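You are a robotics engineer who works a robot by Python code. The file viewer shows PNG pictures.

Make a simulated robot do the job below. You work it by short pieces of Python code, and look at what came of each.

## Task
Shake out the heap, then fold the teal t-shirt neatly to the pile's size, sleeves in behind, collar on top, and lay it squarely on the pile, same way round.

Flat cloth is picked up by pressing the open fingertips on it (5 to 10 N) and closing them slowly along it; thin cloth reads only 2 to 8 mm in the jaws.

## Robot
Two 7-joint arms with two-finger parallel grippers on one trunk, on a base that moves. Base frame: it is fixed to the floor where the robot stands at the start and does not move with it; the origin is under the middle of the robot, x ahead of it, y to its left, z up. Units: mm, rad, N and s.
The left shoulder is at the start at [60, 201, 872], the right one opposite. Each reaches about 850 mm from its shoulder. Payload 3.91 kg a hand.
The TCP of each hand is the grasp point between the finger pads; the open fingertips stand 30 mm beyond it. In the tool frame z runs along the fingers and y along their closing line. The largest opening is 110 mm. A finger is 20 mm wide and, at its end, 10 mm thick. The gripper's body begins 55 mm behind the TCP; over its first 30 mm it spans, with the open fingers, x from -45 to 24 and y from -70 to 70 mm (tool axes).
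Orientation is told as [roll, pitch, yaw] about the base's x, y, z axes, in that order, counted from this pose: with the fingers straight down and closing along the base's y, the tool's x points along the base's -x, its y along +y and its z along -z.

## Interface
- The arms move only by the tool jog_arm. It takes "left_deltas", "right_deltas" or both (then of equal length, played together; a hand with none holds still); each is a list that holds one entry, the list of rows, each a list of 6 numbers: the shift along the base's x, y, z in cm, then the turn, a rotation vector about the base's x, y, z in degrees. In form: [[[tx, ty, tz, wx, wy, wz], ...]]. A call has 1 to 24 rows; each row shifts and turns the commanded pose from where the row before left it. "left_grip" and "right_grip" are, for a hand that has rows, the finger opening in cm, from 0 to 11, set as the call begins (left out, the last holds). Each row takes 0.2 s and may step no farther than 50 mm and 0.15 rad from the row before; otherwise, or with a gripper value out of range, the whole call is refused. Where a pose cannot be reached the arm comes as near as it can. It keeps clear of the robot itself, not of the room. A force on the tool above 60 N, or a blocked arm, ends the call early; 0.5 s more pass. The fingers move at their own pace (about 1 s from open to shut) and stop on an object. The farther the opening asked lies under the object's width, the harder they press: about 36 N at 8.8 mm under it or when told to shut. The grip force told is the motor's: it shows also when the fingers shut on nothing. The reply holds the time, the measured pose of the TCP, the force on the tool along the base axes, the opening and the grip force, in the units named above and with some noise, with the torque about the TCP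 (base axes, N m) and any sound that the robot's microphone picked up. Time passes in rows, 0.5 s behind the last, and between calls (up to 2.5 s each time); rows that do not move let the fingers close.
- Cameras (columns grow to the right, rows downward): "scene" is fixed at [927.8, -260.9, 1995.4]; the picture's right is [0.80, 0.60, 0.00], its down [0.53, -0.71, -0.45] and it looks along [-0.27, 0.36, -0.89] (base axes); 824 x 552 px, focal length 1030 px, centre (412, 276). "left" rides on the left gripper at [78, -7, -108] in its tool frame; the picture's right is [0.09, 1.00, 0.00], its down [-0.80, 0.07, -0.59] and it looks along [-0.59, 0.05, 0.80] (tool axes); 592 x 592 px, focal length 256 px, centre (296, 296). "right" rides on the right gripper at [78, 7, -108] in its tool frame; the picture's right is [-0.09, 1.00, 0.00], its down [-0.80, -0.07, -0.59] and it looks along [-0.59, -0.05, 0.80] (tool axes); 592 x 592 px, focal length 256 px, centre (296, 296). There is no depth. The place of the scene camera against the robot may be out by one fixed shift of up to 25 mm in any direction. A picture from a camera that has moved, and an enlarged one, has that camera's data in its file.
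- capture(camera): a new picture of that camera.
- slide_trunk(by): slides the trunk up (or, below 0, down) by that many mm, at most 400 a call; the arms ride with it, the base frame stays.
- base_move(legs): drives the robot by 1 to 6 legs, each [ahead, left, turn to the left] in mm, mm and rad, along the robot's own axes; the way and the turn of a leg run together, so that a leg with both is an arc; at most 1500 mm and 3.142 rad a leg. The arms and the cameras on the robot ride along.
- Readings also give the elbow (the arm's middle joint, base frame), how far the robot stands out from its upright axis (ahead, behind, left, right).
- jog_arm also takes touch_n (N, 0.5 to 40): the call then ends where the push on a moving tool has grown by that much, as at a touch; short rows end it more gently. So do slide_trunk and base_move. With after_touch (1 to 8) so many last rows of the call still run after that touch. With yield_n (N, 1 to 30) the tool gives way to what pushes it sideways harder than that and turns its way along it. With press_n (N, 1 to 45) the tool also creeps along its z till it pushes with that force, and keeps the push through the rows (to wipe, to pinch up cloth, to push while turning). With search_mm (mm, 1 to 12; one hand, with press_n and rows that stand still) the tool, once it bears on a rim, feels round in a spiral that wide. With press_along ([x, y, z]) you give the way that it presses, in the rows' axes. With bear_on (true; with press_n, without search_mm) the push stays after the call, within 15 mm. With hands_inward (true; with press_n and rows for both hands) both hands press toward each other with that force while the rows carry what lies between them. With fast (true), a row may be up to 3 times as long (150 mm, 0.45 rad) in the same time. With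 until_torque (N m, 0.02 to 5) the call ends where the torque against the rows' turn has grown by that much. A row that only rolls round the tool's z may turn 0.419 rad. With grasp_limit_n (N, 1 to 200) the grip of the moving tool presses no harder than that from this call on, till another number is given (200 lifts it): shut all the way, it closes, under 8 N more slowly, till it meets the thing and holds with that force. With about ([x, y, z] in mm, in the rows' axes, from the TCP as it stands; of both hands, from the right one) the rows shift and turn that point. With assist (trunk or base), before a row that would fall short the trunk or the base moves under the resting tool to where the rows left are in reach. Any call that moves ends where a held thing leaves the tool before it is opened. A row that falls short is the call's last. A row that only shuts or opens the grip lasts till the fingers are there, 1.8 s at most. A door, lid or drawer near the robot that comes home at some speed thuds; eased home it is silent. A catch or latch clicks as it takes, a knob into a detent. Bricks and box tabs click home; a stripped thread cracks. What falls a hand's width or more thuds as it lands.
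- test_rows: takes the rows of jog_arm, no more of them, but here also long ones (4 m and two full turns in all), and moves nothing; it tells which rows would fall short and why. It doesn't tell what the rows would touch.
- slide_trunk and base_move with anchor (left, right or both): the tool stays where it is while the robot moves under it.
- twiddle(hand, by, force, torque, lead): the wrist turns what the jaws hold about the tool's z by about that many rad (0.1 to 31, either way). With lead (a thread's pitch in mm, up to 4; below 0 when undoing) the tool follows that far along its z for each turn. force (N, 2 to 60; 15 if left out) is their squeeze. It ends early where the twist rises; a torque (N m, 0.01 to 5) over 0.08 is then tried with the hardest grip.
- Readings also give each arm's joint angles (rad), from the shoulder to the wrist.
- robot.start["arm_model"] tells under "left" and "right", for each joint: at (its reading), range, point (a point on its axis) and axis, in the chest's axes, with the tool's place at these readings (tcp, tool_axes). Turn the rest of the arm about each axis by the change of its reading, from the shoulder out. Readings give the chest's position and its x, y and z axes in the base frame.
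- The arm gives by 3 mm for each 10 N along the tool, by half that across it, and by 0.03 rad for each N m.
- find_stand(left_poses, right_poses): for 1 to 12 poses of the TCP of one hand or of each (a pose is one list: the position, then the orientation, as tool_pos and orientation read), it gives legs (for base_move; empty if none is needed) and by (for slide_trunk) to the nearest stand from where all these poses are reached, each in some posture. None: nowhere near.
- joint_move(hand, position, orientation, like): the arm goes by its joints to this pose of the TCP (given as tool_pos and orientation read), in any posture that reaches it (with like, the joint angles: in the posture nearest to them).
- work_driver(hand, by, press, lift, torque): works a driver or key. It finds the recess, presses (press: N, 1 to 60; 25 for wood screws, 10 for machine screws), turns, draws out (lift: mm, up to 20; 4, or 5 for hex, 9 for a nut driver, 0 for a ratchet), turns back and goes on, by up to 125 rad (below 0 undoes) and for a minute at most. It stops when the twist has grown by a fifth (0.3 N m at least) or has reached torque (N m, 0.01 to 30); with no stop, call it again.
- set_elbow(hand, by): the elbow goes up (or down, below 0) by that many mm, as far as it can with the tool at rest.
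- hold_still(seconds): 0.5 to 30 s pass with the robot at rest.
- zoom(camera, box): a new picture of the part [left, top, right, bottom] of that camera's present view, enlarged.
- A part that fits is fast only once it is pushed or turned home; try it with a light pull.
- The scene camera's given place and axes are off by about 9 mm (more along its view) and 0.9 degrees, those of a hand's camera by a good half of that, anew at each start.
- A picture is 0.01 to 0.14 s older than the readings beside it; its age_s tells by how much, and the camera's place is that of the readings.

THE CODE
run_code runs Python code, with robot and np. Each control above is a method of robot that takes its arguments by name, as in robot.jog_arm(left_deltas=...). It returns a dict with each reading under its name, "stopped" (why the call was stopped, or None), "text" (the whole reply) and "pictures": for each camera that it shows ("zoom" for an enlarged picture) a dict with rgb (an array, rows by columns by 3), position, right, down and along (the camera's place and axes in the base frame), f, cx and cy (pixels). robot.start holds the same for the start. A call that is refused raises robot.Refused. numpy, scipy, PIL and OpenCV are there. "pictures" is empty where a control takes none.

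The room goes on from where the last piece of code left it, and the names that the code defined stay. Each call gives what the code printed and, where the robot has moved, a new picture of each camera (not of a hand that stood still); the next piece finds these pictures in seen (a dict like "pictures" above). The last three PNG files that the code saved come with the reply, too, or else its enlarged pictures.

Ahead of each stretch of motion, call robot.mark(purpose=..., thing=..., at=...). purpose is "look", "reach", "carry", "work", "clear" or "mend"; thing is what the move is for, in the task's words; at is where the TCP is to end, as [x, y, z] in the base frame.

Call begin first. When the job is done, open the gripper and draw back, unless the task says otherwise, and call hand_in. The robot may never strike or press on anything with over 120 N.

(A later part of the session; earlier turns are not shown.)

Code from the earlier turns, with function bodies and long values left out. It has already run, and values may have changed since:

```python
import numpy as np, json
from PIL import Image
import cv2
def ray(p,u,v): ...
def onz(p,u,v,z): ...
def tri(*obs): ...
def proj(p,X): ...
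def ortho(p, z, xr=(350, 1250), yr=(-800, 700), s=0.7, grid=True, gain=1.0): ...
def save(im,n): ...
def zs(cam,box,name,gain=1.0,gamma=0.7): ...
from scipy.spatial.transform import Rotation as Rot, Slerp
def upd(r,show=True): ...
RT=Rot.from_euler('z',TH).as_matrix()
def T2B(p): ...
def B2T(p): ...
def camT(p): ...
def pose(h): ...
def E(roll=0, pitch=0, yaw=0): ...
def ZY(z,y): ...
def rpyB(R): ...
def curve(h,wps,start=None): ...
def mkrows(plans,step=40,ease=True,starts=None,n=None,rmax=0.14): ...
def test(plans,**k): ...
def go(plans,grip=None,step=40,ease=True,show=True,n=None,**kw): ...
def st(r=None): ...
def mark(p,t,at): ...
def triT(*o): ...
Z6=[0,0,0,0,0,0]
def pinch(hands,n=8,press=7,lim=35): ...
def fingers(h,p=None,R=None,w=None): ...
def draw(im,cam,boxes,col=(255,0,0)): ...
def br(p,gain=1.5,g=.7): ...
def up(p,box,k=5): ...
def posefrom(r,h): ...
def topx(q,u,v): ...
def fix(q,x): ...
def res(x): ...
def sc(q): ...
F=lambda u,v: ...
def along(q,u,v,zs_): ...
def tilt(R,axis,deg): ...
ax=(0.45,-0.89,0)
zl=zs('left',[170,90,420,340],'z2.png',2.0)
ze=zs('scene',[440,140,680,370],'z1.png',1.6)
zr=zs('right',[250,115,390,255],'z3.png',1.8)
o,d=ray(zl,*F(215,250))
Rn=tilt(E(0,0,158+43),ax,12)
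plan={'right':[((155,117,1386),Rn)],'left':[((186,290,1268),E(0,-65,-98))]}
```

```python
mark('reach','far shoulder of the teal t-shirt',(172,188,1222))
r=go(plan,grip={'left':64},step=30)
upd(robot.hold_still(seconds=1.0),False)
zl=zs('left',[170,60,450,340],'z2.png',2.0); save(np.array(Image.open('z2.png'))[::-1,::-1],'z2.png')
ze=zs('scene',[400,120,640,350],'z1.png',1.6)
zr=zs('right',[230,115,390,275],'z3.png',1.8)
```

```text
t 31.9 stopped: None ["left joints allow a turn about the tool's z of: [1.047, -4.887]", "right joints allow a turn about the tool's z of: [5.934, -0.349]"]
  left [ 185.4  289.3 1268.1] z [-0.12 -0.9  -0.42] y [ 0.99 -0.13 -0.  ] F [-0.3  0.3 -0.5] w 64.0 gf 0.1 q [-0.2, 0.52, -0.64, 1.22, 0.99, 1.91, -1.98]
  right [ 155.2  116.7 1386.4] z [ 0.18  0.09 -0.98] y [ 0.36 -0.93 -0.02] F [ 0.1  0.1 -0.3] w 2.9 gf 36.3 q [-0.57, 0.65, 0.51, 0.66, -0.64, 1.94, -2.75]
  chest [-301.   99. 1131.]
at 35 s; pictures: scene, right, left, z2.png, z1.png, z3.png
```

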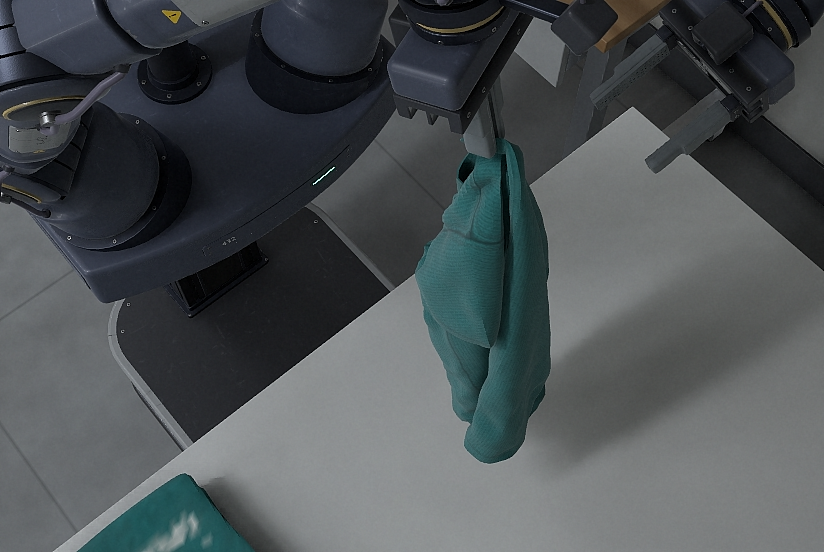

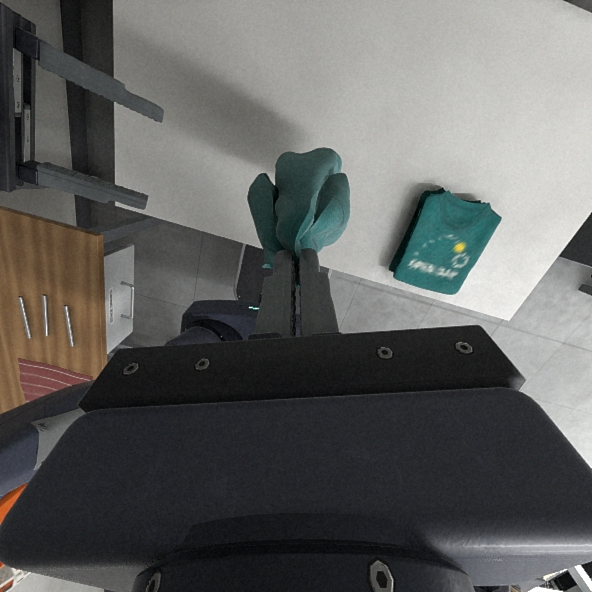

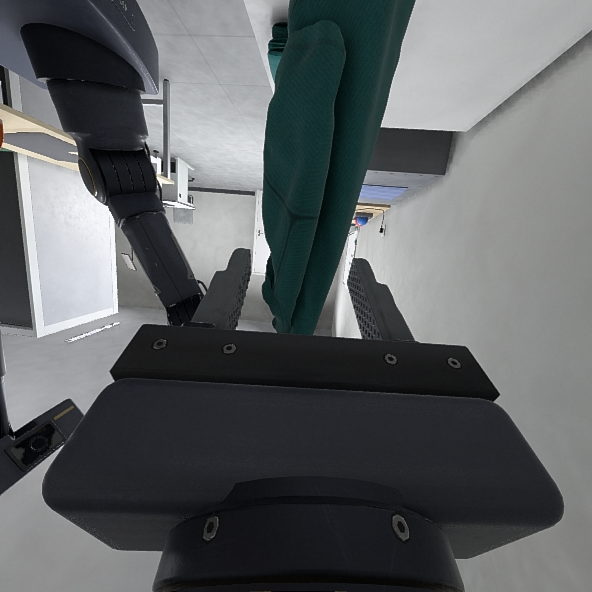

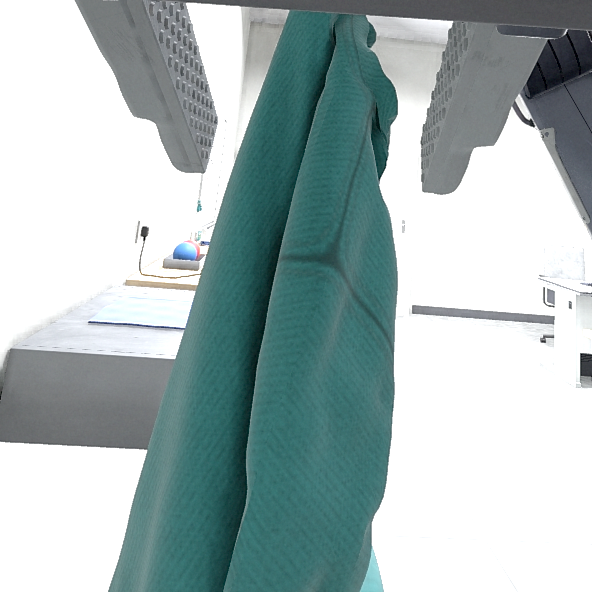

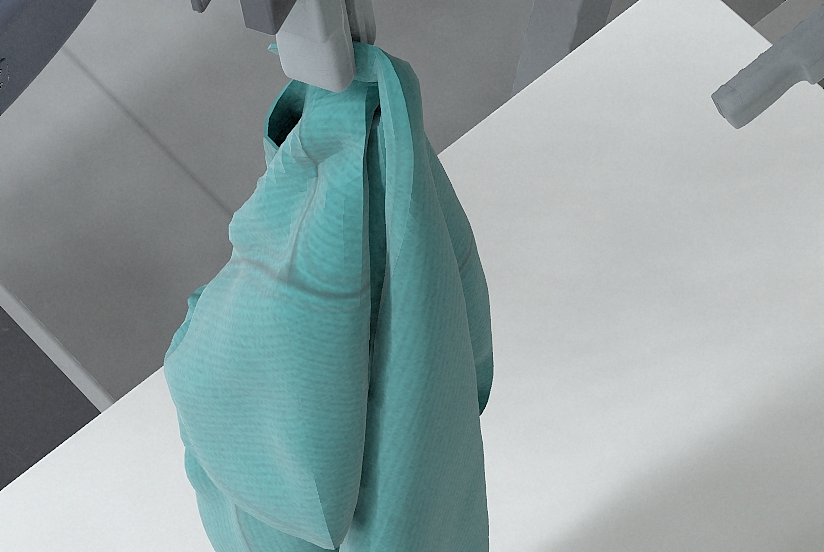

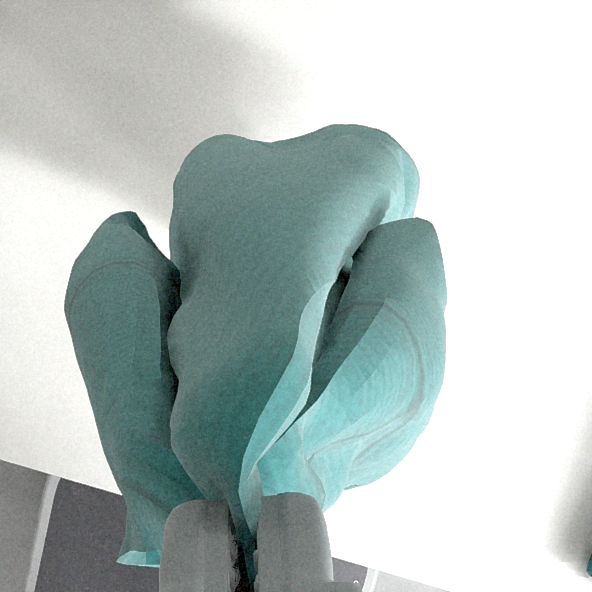

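```python
print(triT((zl,*F(335,260)),(zr,67,318)))
print('back side',triT((zl,*F(280,259)),(zr,120,263)),triT((zl,*F(280,259)),(zr,100,268)))
o,d=ray(camT(zl),*F(393,352)); print([np.round(o+d*t).tolist() for t in(230,250,270,290)])
print('body fold',along(zr,172,330,(1260,1230,1200)))
```

```text
(array([ 167.7,  180. , 1220. ]), array([1.4, 1.4]))
back side (array([ 188.5,  168.8, 1217.8]), array([1.1, 1.1])) (array([ 187.1,  173.7, 1218.5]), array([2.6, 2.6]))
[[144.0, 203.0, 1191.0], [140.0, 184.0, 1186.0], [135.0, 165.0, 1181.0], [131.0, 147.0, 1177.0]]
body fold [[179.0, 147.0, 1260.0], [176.0, 149.0, 1230.0], [172.0, 151.0, 1200.0]]
at 35 s; pictures: none, as the robot has not moved
```

```python
r=go({'left':[((166,186,1224),E(0,-65,-98))]},step=22)
zl=zs('left',[150,60,450,360],'z2.png',2.0); save(np.array(Image.open('z2.png'))[::-1,::-1],'z2.png')
zr=zs('right',[200,115,360,275],'z3.png',1.8)
```

```text
t 37.0 stopped: None ["left joints allow a turn about the tool's z of: [1.047, -5.061]"]
  left [ 165.4  185.4 1223.5] z [-0.13 -0.9  -0.42] y [ 0.99 -0.14 -0.  ] F [-0.4  0.4 -0.4] w 64.0 gf 0.0 q [-0.39, 0.48, -0.57, 1.51, 0.98, 1.58, -2.02]
  right [ 154.8  116.1 1386.6] z [ 0.19  0.09 -0.98] y [ 0.36 -0.93 -0.02] F [-0.2  0.2 -0.5] w 2.9 gf 36.5 q [-0.57, 0.65, 0.52, 0.68, -0.64, 1.93, -2.75]
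  chest [-302.   99. 1131.]
at 37 s; pictures: scene, left, z2.png, z3.png
```

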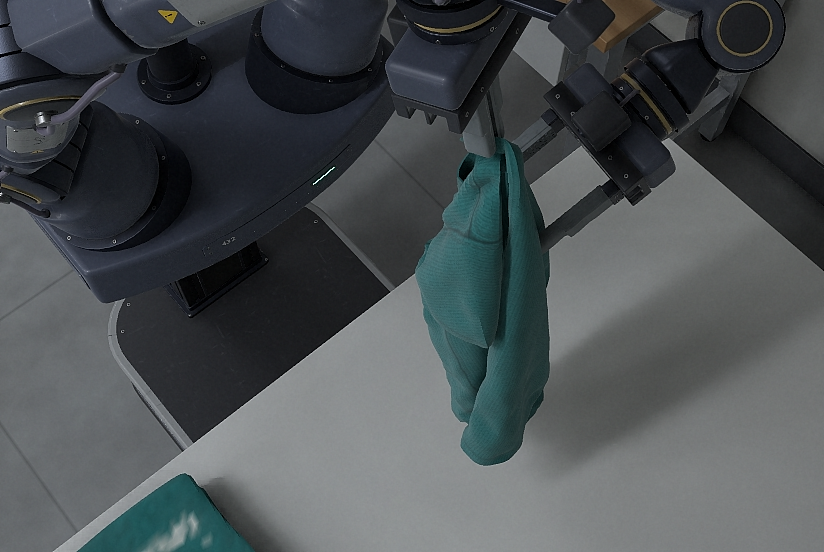

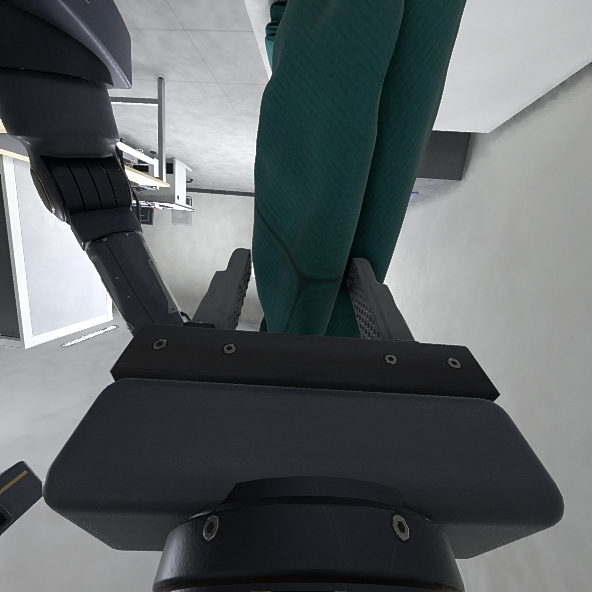

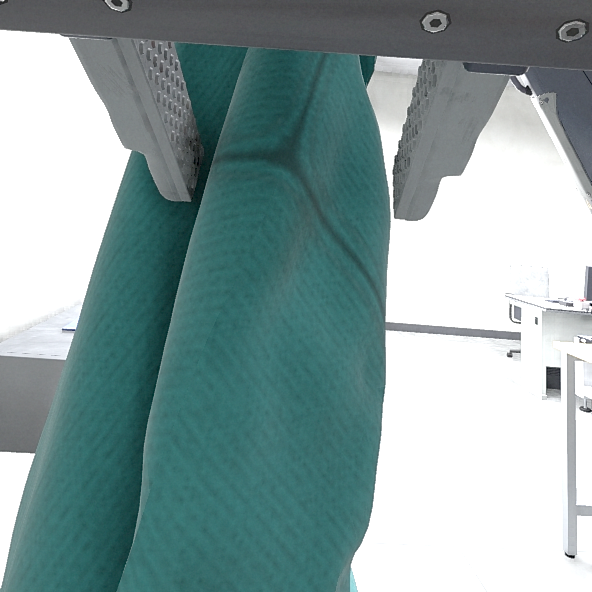

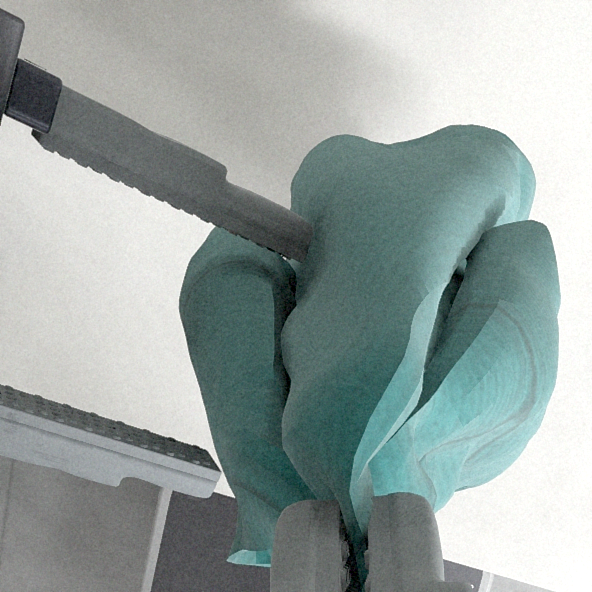

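```python
def grip(d,n=1,**k):
    a={}
    for h,g in d.items(): a[h+'_deltas']=[[Z6]*n];a[h+'_grip']=g/10
    r=upd(robot.jog_arm(**a,**k),False);st(r);return r
r=grip({'left':0})
zl=zs('left',[150,60,450,360],'z2.png',2.0); save(np.array(Image.open('z2.png'))[::-1,::-1],'z2.png')
zr=zs('right',[200,115,360,275],'z3.png',1.8)
```

```text
t 38.7 stopped: None ["left joints allow a turn about the tool's z of: [1.047, -5.061]"]
  left [ 166.3  185.3 1224. ] z [-0.13 -0.9  -0.42] y [ 0.99 -0.14 -0.01] F [-0.3  0.  -0.2] w 3.4 gf 35.6 q [-0.39, 0.49, -0.56, 1.5, 0.98, 1.59, -2.02]
  right [ 154.8  116.2 1386.6] z [ 0.19  0.09 -0.98] y [ 0.36 -0.93 -0.02] F [ 0.   0.3 -0.6] w 2.9 gf 35.8 q [-0.57, 0.65, 0.52, 0.68, -0.64, 1.93, -2.75]
  chest [-302.   99. 1131.]
at 39 s; pictures: scene, left, z2.png, z3.png
```

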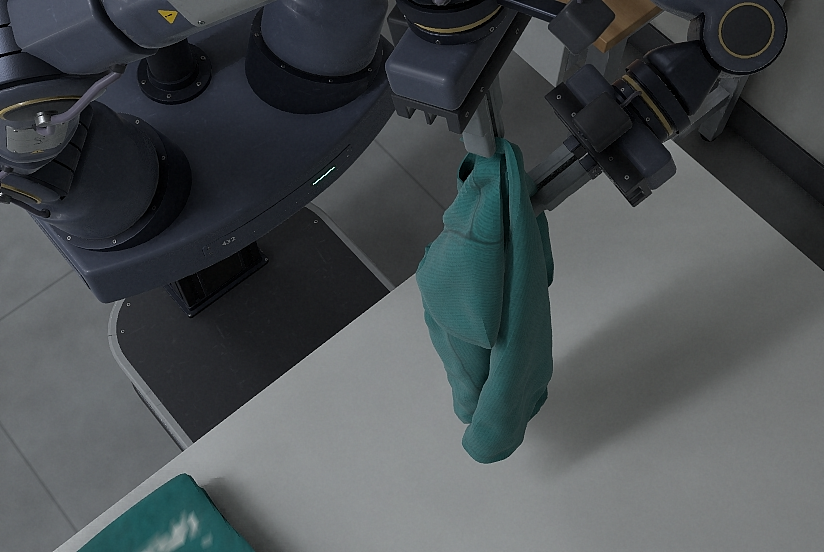

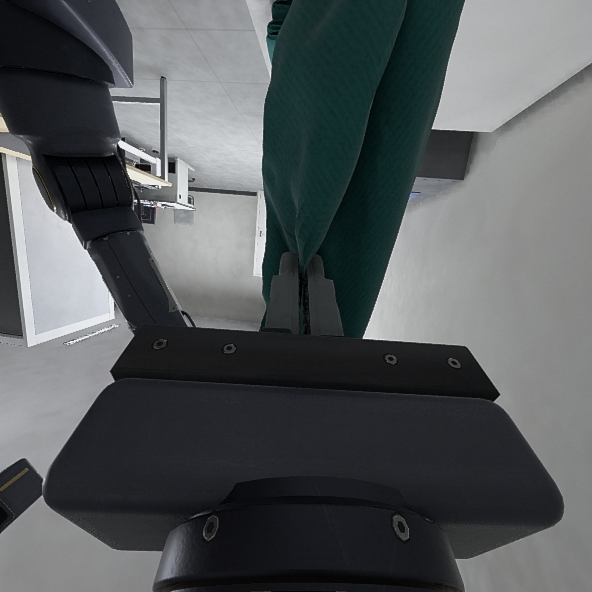

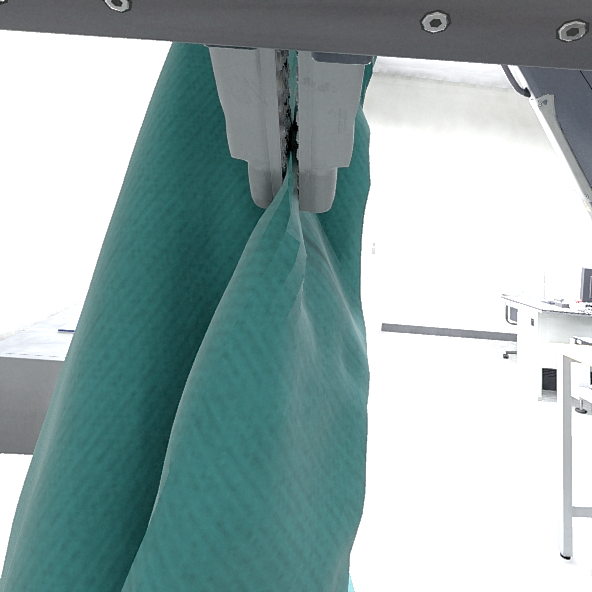

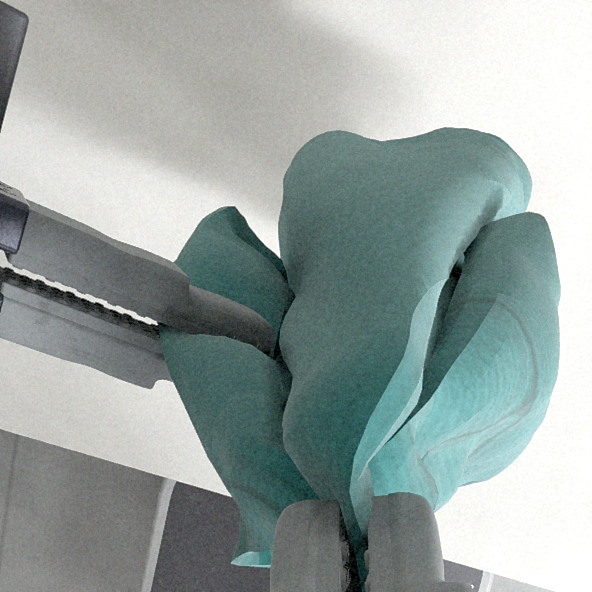

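```python
planA={'left':[((170,245,1300),E(0,-58,-93)),((170,268,1408),E(0,-50,-86))],
       'right':[((160,105,1345),tilt(E(0,0,190),(0.7,-0.7,0),16)),((160,125,1290),tilt(E(0,0,175),(1,-0.3,0),25))]}
test(planA)
```

```text
6 rows; every row is in reach
at 39 s; pictures: scene
```

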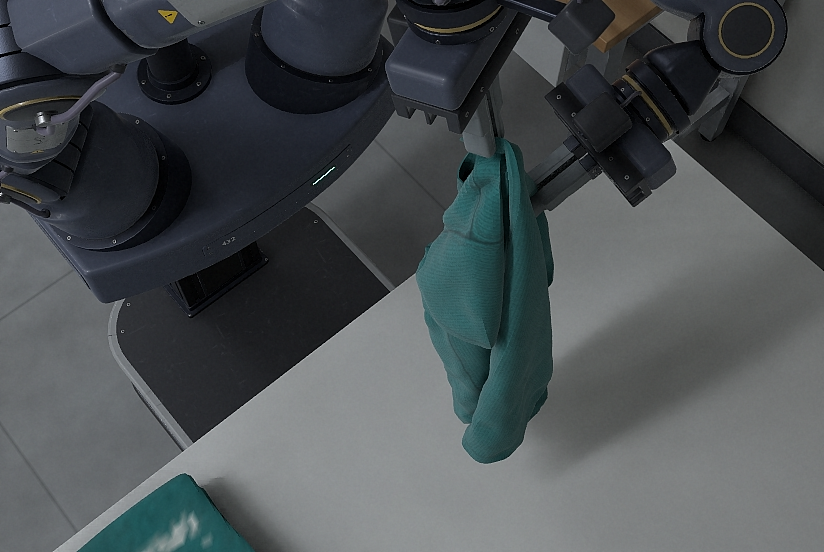

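```python
planA={'left':[((170,243,1300),E(0,-58,-93)),((170,262,1402),E(0,-50,-86))],
       'right':[((160,108,1348),tilt(E(0,0,190),(0.7,-0.7,0),16)),((162,136,1298),tilt(E(0,0,175),(1,-0.3,0),25))]}
mark('work','shake out the heap: hang the teal t-shirt by its shoulder',(170,262,1402))
r=go(planA,step=25)
planB={'right':[((160,70,1300),tilt(E(0,0,140),(1,-0.1,0),40)),((160,20,1200),E(0,-62,90))]}
test(planB)
```

```text
t 41.6 stopped: None ["left joints allow a turn about the tool's z of: [1.571, -4.538]", "right joints allow a turn about the tool's z of: [5.585, -0.873]"]
  left [ 169.1  261.2 1400.3] z [ 0.05 -0.76 -0.65] y [1.   0.07 0.  ] F [-0.7 -2.6 -6.4] w 3.3 gf 36.2 q [-0.47, 0.36, -0.66, 0.94, 0.77, 1.85, -1.44]
  right [ 162.3  137.5 1300.4] z [ 0.12  0.42 -0.9 ] y [-0.06 -0.9  -0.43] F [0.3 2.6 5.5] w 2.9 gf 35.6 q [-0.28, 0.51, 0.55, 1.18, -0.28, 1.38, -2.28]
  chest [-302.   99. 1131.]
14 rows; every row is in reach
at 42 s; pictures: scene, right, left
```

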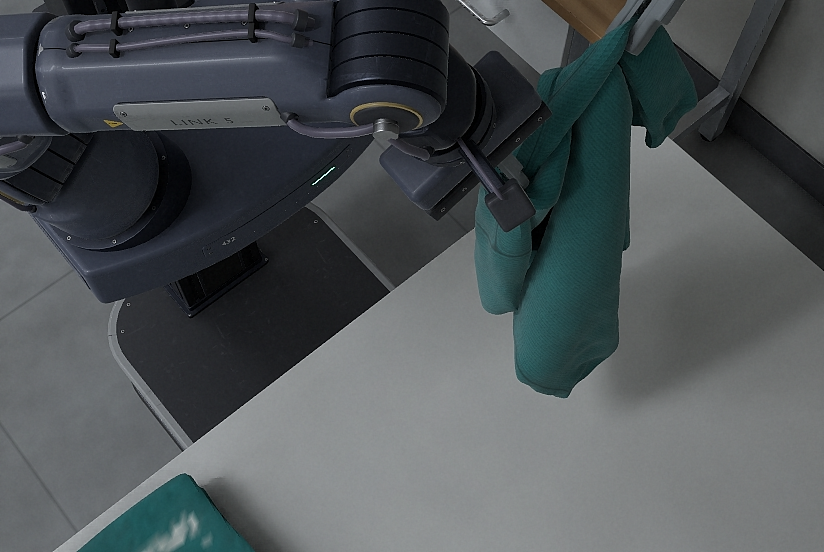

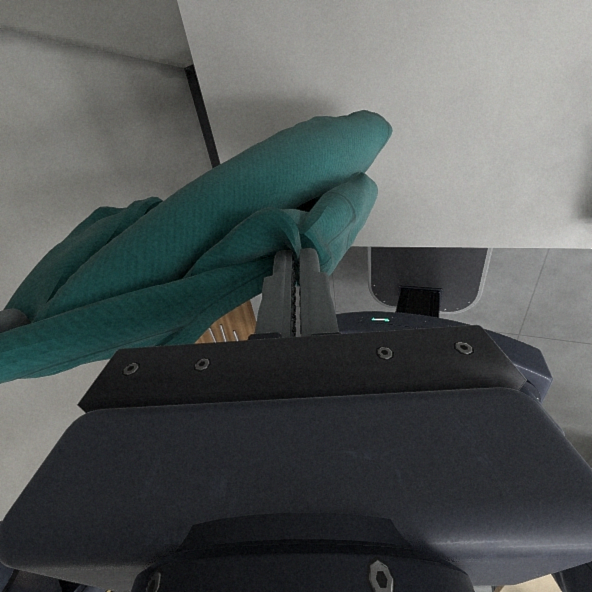

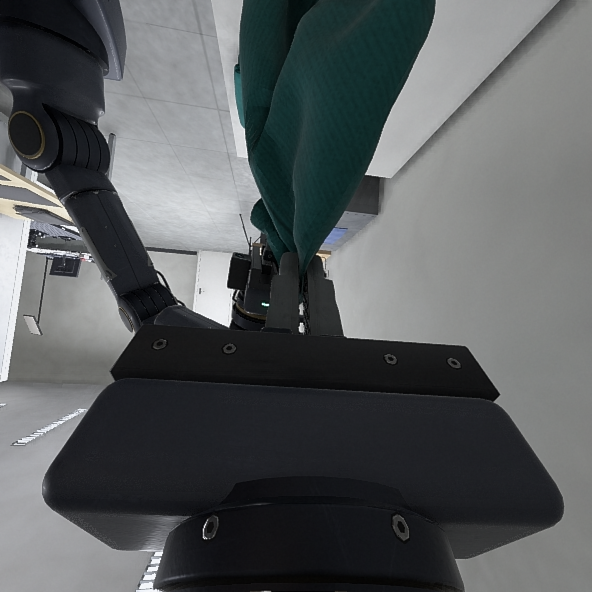

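```python
mark('reach','other shoulder of the teal t-shirt',(160,170,1130))
r=grip({'right':64})
planB={'right':[((160,75,1310),tilt(E(0,0,140),(1,-0.1,0),40)),((160,30,1200),E(0,-62,90))]}
r=go(planB,step=38)
P4=dict(seen)
zr=zs('right',[150,50,450,350],'z2.png',2.0); save(np.array(Image.open('z2.png'))[::-1,::-1],'z2.png')
ze=zs('scene',[450,0,824,400],'z1.png',1.6)
```

```text
t 44.0 stopped: None ["right joints allow a turn about the tool's z of: [5.76, -0.873]"]
  left [ 169.7  262.7 1401.6] z [ 0.06 -0.77 -0.64] y [1.   0.07 0.01] F [-0.1  0.5 -1.3] w 3.3 gf 36.2 q [-0.47, 0.36, -0.66, 0.94, 0.78, 1.85, -1.44]
  right [ 162.2  137.4 1300.7] z [ 0.12  0.41 -0.9 ] y [-0.07 -0.9  -0.42] F [-0.2  0.2  0.4] w 63.6 gf 0.1 q [-0.28, 0.51, 0.55, 1.18, -0.29, 1.38, -2.28]
  chest [-302.   99. 1131.]
t 48.3 stopped: None ["right joints allow a turn about the tool's z of: [4.887, -2.443]"]
  left [ 169.7  262.  1401.4] z [ 0.06 -0.76 -0.64] y [1.   0.07 0.01] F [-0.4  0.  -1.3] w 3.3 gf 36.1 q [-0.47, 0.36, -0.66, 0.94, 0.78, 1.85, -1.44]
  right [ 160.    29.1 1197.4] z [-0.01  0.88 -0.47] y [-1.   -0.02 -0.  ] F [-0.4 -0.1  0.3] w 63.6 gf 0.0 q [0.3, 0.41, 0.43, 1.66, 0.63, 1.13, -1.78]
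  chest [-302.   98. 1131.]
at 48 s; pictures: scene, right, z2.png, z1.png
```

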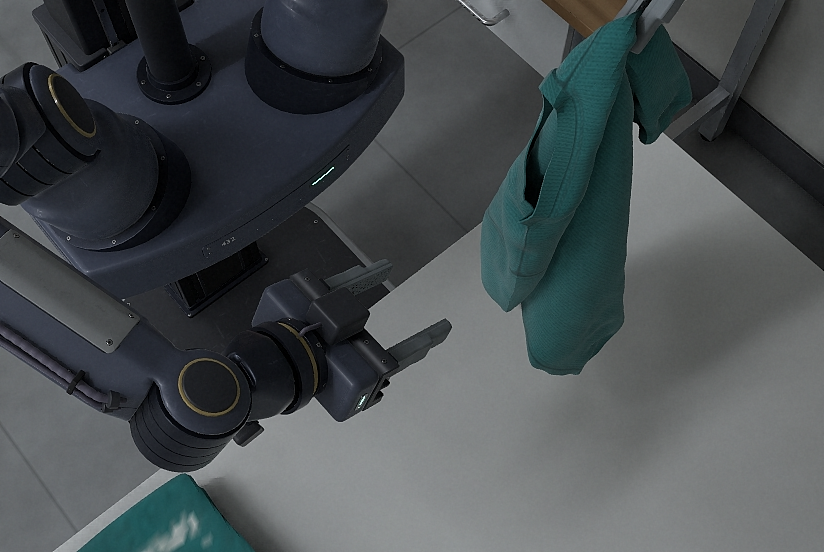

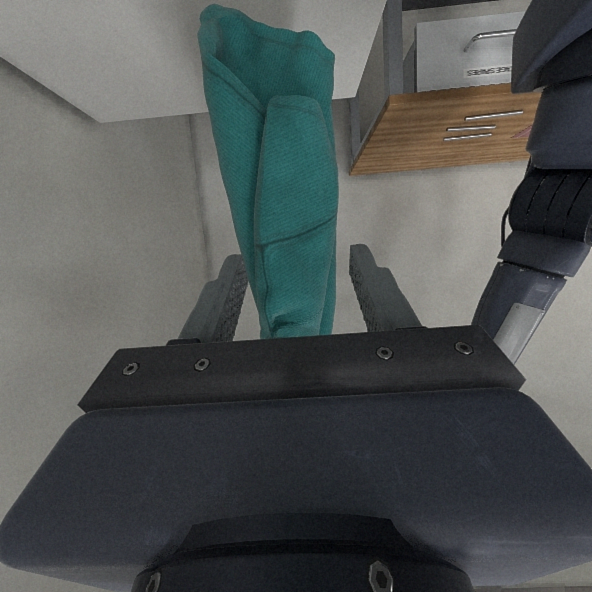

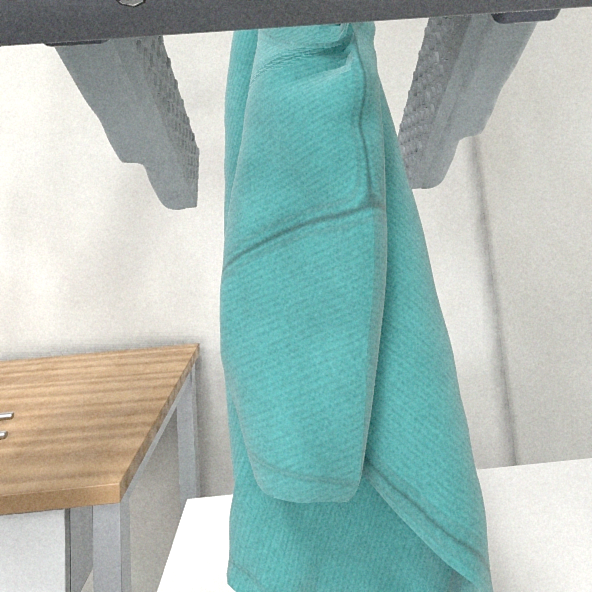

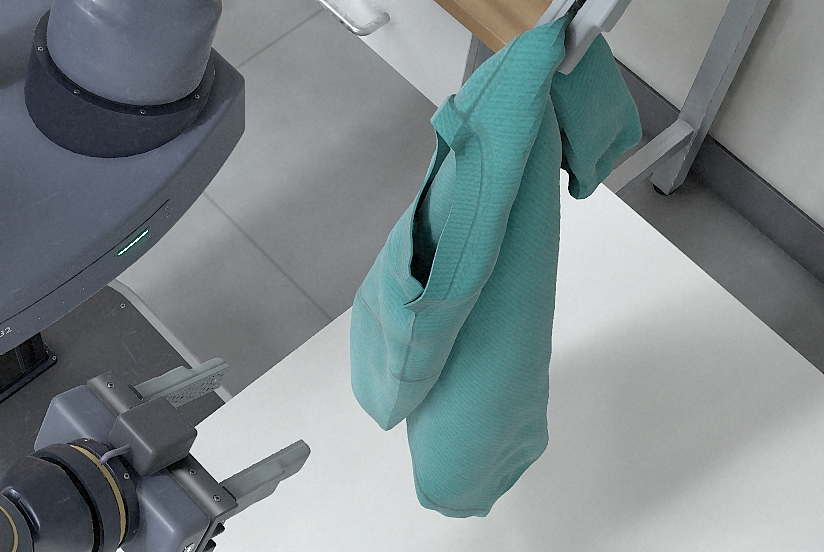

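```python
zf=zs('scene',[470,60,650,320],'z1.png',1.7)
print('seam pt',triT((zr,*F(373,206)),(sc(ze),401,380)))
print('back side',triT((zr,*F(386,210)),(sc(ze),425,381)))
print('front side',triT((zr,*F(226,272)),(sc(ze),356,300)),triT((zr,*F(290,230)),(sc(ze),372,330)))
print('collar tip',triT((zr,*F(345,25)),(sc(ze),406,303)))
print('cuff',triT((zr,*F(350,500)),(sc(ze),388,430)))
```

```text
seam pt (array([ 194.6,  144.1, 1164.4]), array([0.1, 0.1]))
back side (array([ 203.5,  156.9, 1161. ]), array([0.7, 0.7]))
front side (array([ 119.9,  175.2, 1134. ]), array([1.6, 1.6])) (array([ 153.4,  158.6, 1155.2]), array([0.4, 0.4]))
collar tip (array([ 188. ,  142.9, 1255.2]), array([0.8, 0.8]))
cuff (array([ 175.1,  167.5, 1023.5]), array([1.6, 1.6]))
at 48 s; pictures: z1.png
```

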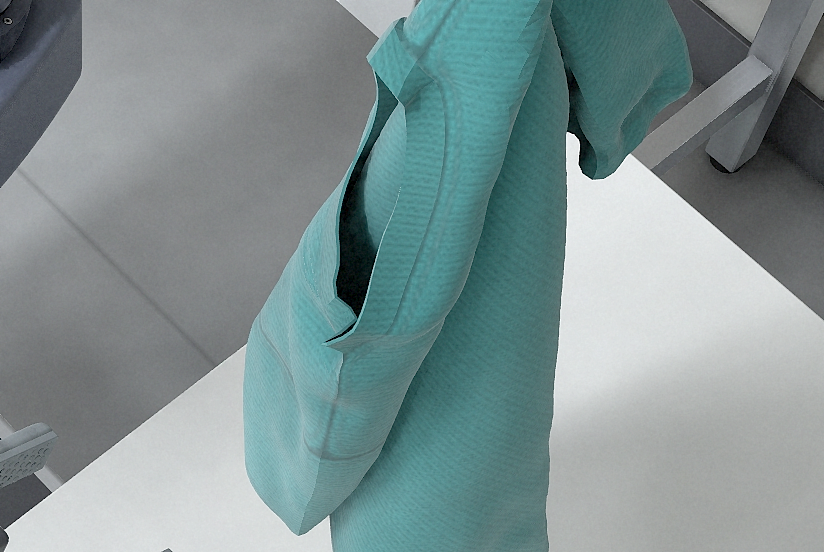

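```python
Rg=E(0,-78,116)
plan={'right':[((222,78,1178),E(0,-76,113)),((197,137,1166),Rg)]}
test(plan)
mark('reach','other shoulder of the teal t-shirt',(197,137,1166))
r=go(plan,step=22)
zr=zs('right',[150,60,450,360],'z2.png',2.0); save(np.array(Image.open('z2.png'))[::-1,::-1],'z2.png')
ze=zs('scene',[430,170,640,340],'z1.png',1.6)
```

```text
6 rows; every row is in reach
t 50.9 stopped: None ["right joints allow a turn about the tool's z of: [5.061, -1.92]"]
  left [ 169.7  262.5 1401.4] z [ 0.06 -0.76 -0.64] y [1.   0.07 0.01] F [-0.5  0.2 -1. ] w 3.3 gf 36.1 q [-0.47, 0.36, -0.66, 0.94, 0.78, 1.85, -1.44]
  right [ 197.1  138.4 1165.9] z [-0.43  0.88 -0.21] y [-0.9  -0.44  0.  ] F [ 0.2 -0.4  0.2] w 63.6 gf 0.1 q [0.12, 0.96, 0.52, 1.21, 0.59, 1.41, -1.85]
  chest [-301.   99. 1131.]
at 51 s; pictures: scene, right, z2.png, z1.png
```

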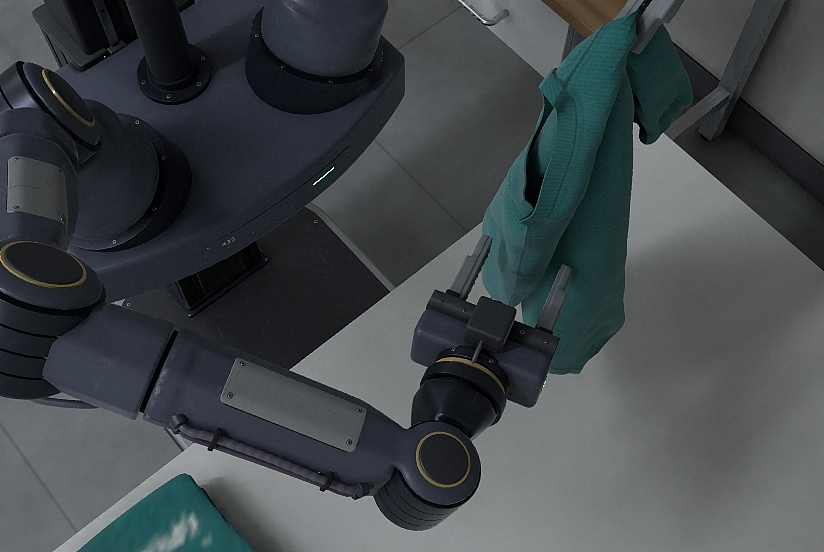

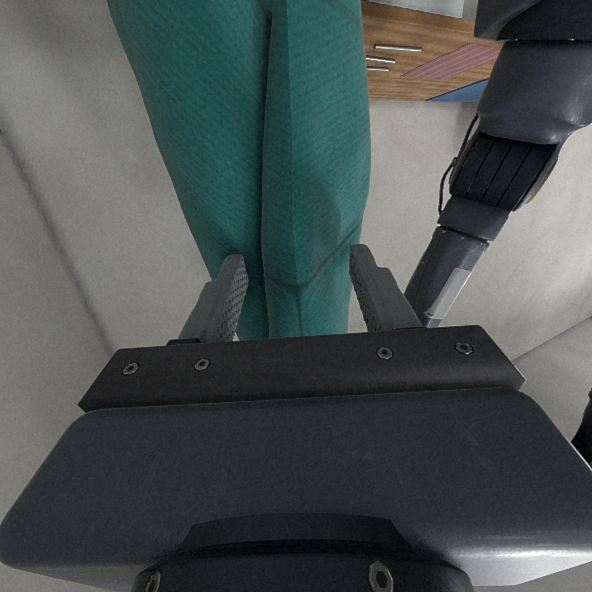

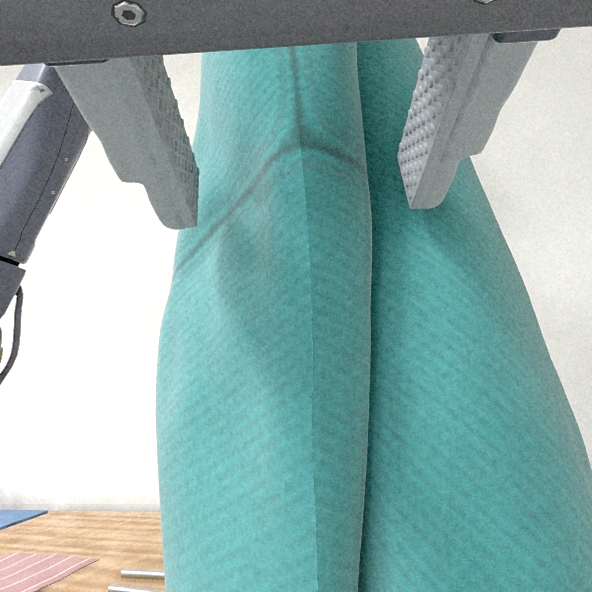

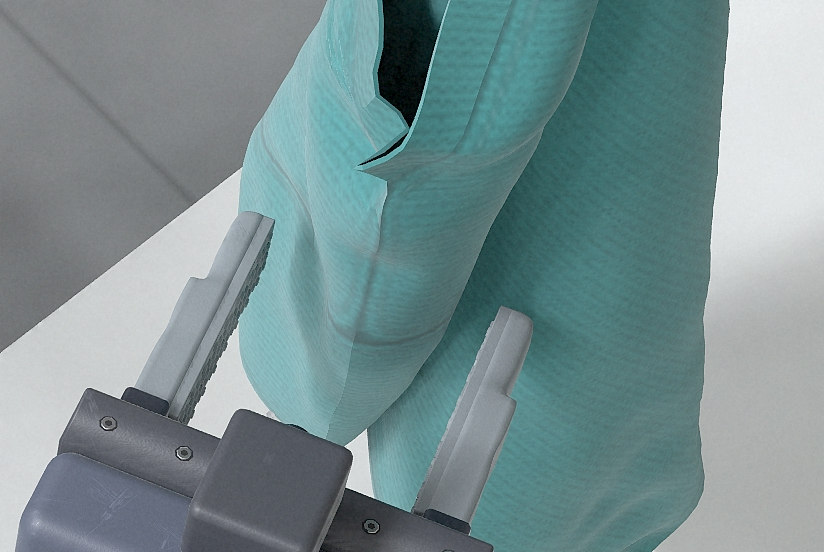

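```python
r=grip({'right':0})
def H(h,fwd,inw=10,yaw=0):
    return Rot.from_euler('z',yaw,degrees=True).as_matrix()@Rot.from_euler('y',-fwd,degrees=True).as_matrix()@E(0,-inw,-90 if h=='left' else 90)
plan={'left':[((200,285,1385),H('left',20,35)),((230,300,1365),H('left',40,12))],
      'right':[((210,75,1255),H('right',10,48,12)),((230,40,1365),H('right',40,10))]}
test(plan)
```

```text
t 56.3 stopped: None ["right joints allow a turn about the tool's z of: [5.061, -1.92]"]
  left [ 169.7  262.3 1401.4] z [ 0.06 -0.76 -0.64] y [1.   0.07 0.01] F [-0.3  0.  -1.1] w 3.3 gf 35.3 q [-0.47, 0.36, -0.66, 0.94, 0.78, 1.85, -1.44]
  right [ 197.   137.4 1165.3] z [-0.43  0.88 -0.2 ] y [-0.9  -0.44 -0.  ] F [-0.3 -0.1  0.1] w 2.9 gf 9.5 q [0.13, 0.96, 0.53, 1.21, 0.59, 1.4, -1.86]
  chest [-301.   99. 1131.]
13 rows; every row is in reach
at 56 s; pictures: scene, right
```

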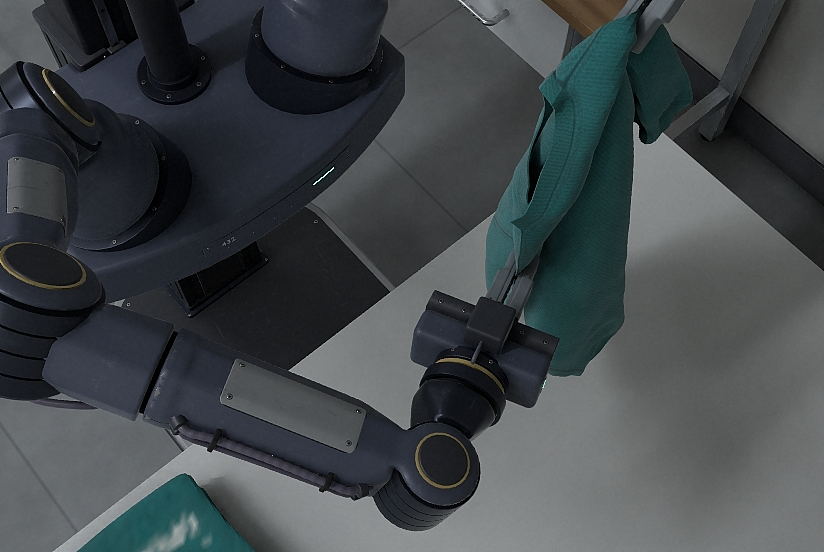

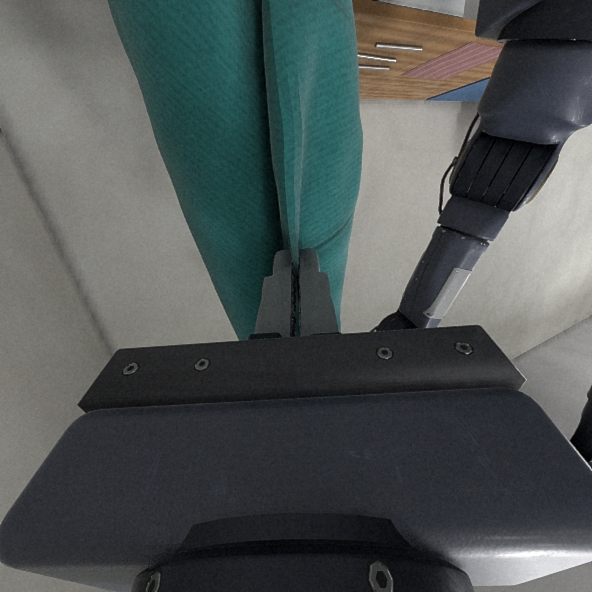

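```python
mark('work','shake out the teal t-shirt: spread it by the shoulders',(230,40,1365))
r=go(plan,step=32)
```

```text
t 60.2 stopped: None ["left joints allow a turn about the tool's z of: [1.396, -5.236]", "right joints allow a turn about the tool's z of: [4.189, -2.094]"]
  left [ 229.8  299.5 1365.2] z [ 0.63 -0.21 -0.75] y [0.77 0.   0.64] F [-0.5 -0.2 -0.8] w 3.3 gf 36.2 q [-0.89, 0.18, -0.76, 1.29, -0.06, 1.06, -1.58]
  right [ 230.5   40.  1365.6] z [ 0.64  0.17 -0.75] y [-0.77  0.01 -0.64] F [-0.4  0.3 -0.2] w 2.9 gf 9.6 q [-0.5, 0.31, 0.14, 1.24, -0.58, 1.12, -1.0]
  chest [-302.   99. 1131.]
at 60 s; pictures: scene, right, left
```

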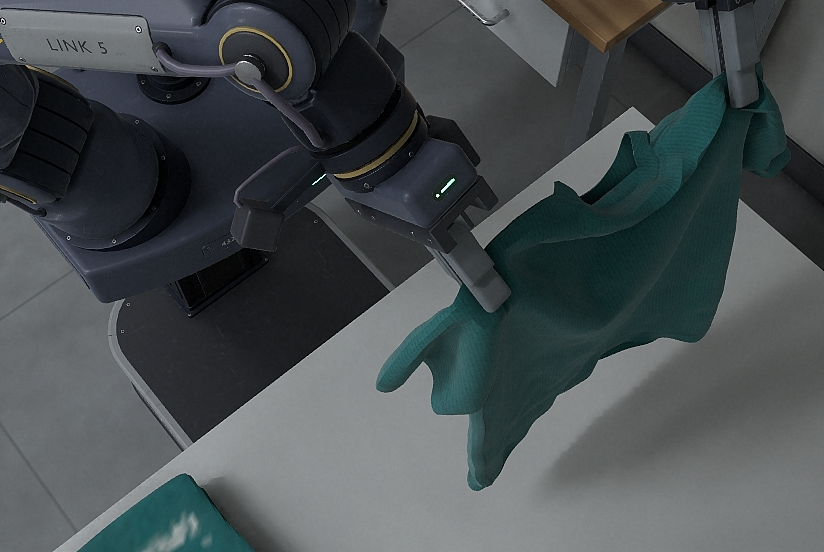

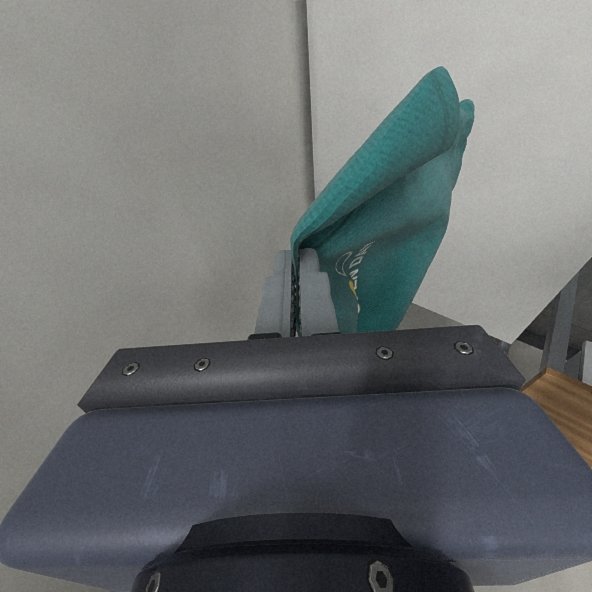

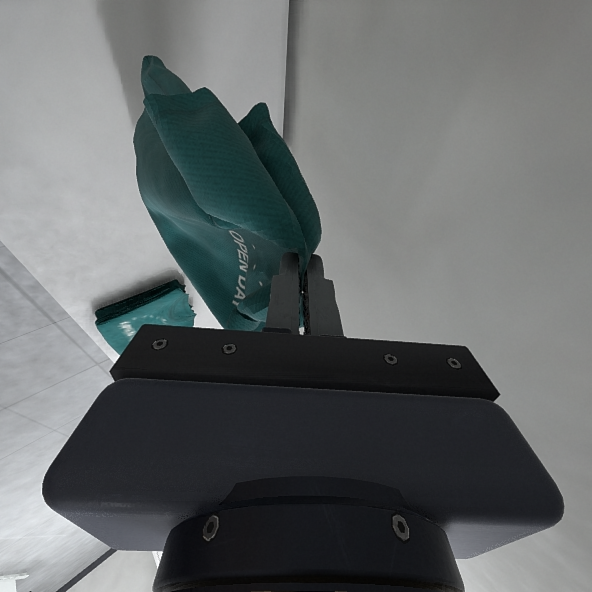

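```python
r=go({'left':[((230,322,1365),H('left',40,12))],'right':[((230,18,1365),H('right',40,10))]},grip={'left':0,'right':0},step=3,ease=False,touch_n=2.0,grasp_limit_n=200)
ze=zs('scene',[360,40,824,500],'z1.png',1.6)
```

```text
t 64.1 stopped: None ["left joints allow a turn about the tool's z of: [1.396, -5.236]", "right joints allow a turn about the tool's z of: [4.189, -1.92]"]
  left [ 230.   321.4 1365.4] z [ 0.63 -0.21 -0.75] y [0.77 0.   0.64] F [-0.3 -1.2 -1.2] w 3.3 gf 36.3 q [-0.84, 0.17, -0.76, 1.27, -0.03, 1.08, -1.64]
  right [ 230.    18.  1364.5] z [ 0.63  0.18 -0.75] y [-0.77 -0.   -0.64] F [-0.5  1.2 -0.1] w 2.9 gf 10.1 q [-0.45, 0.27, 0.14, 1.27, -0.54, 1.1, -1.06]
  chest [-302.   99. 1131.]
at 65 s; pictures: scene, right, left, z1.png
```

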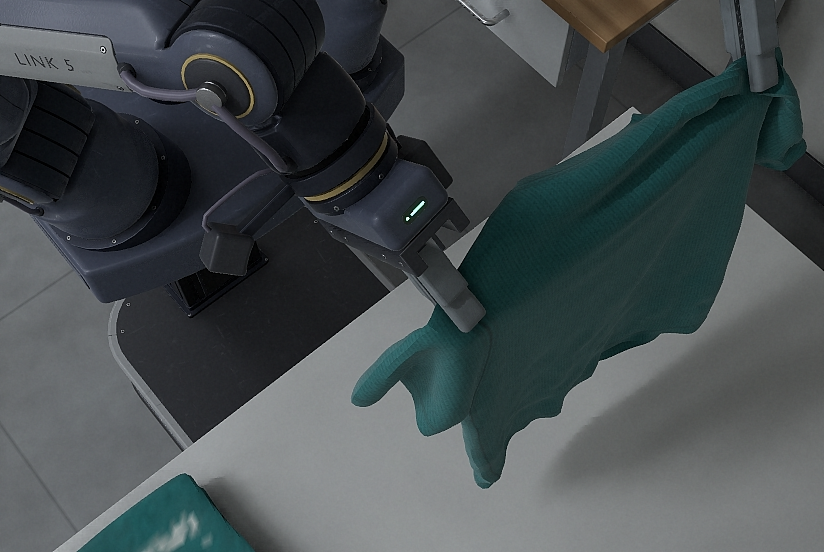

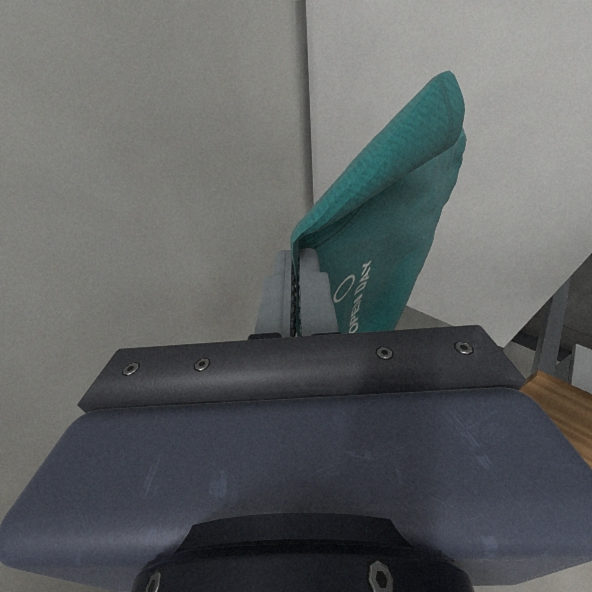

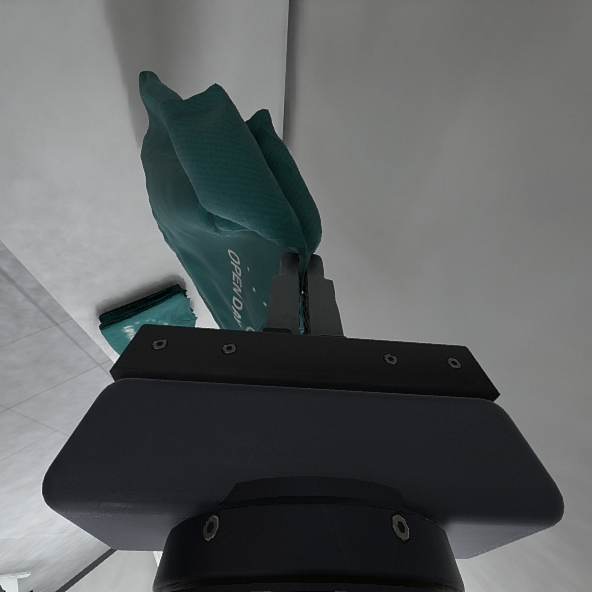

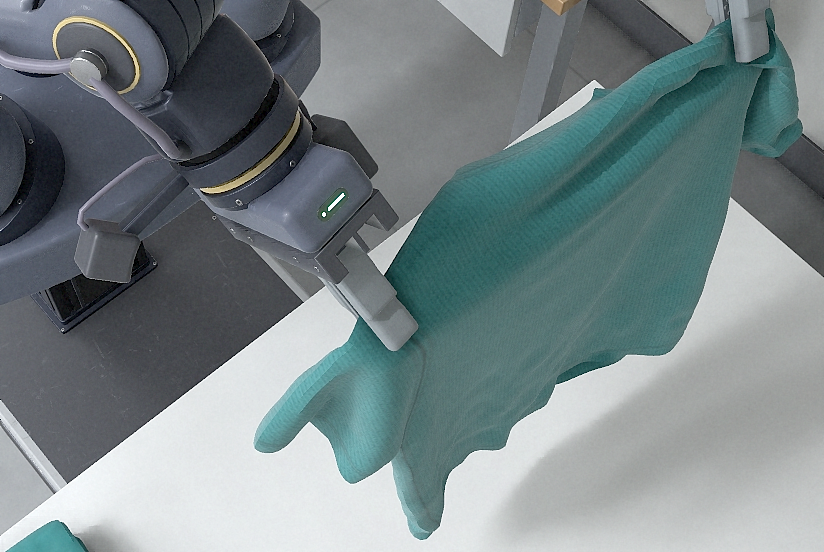

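```python
def rowsT(ds): return [np.r_[RT@np.array(d,float)/10,0,0,0].round(4).tolist() for d in ds]
base=[(15,0,70),(0,0,0),(-25,0,-110),(0,0,0),(25,0,110),(0,0,0),(-25,0,-110),(0,0,0),(10,0,35),(0,0,0),(0,0,0),(0,0,0)]
L=[list(b) for b in base];Rr=[list(b) for b in base];L[0][1]=-3;Rr[0][1]=3
print(robot.test_rows(left_deltas=[rowsT(L)],right_deltas=[rowsT(Rr)])['text'])
mark('work','shake out the teal t-shirt',(230,21,1360))
r=upd(robot.jog_arm(left_deltas=[rowsT(L)],right_deltas=[rowsT(Rr)],fast=True),False);st(r)
ze=zs('scene',[340,40,824,500],'z1.png',1.6)
```

```text
every row is in reach
t 69.3 stopped: None ["left joints allow a turn about the tool's z of: [1.396, -5.236]", "right joints allow a turn about the tool's z of: [4.189, -1.92]"]
  left [ 230.   320.2 1360.9] z [ 0.63 -0.21 -0.75] y [ 0.76 -0.    0.65] F [-0.1 -0.3 -0.7] w 3.3 gf 36.1 q [-0.87, 0.16, -0.8, 1.3, -0.01, 1.05, -1.66]
  right [ 230.3   21.1 1359.2] z [ 0.63  0.17 -0.76] y [-0.77 -0.   -0.64] F [-0.4  0.5 -0.1] w 2.9 gf 10.1 q [-0.44, 0.28, 0.15, 1.28, -0.55, 1.1, -1.05]
  chest [-302.   99. 1131.]
at 70 s; pictures: scene, right, left, z1.png
```

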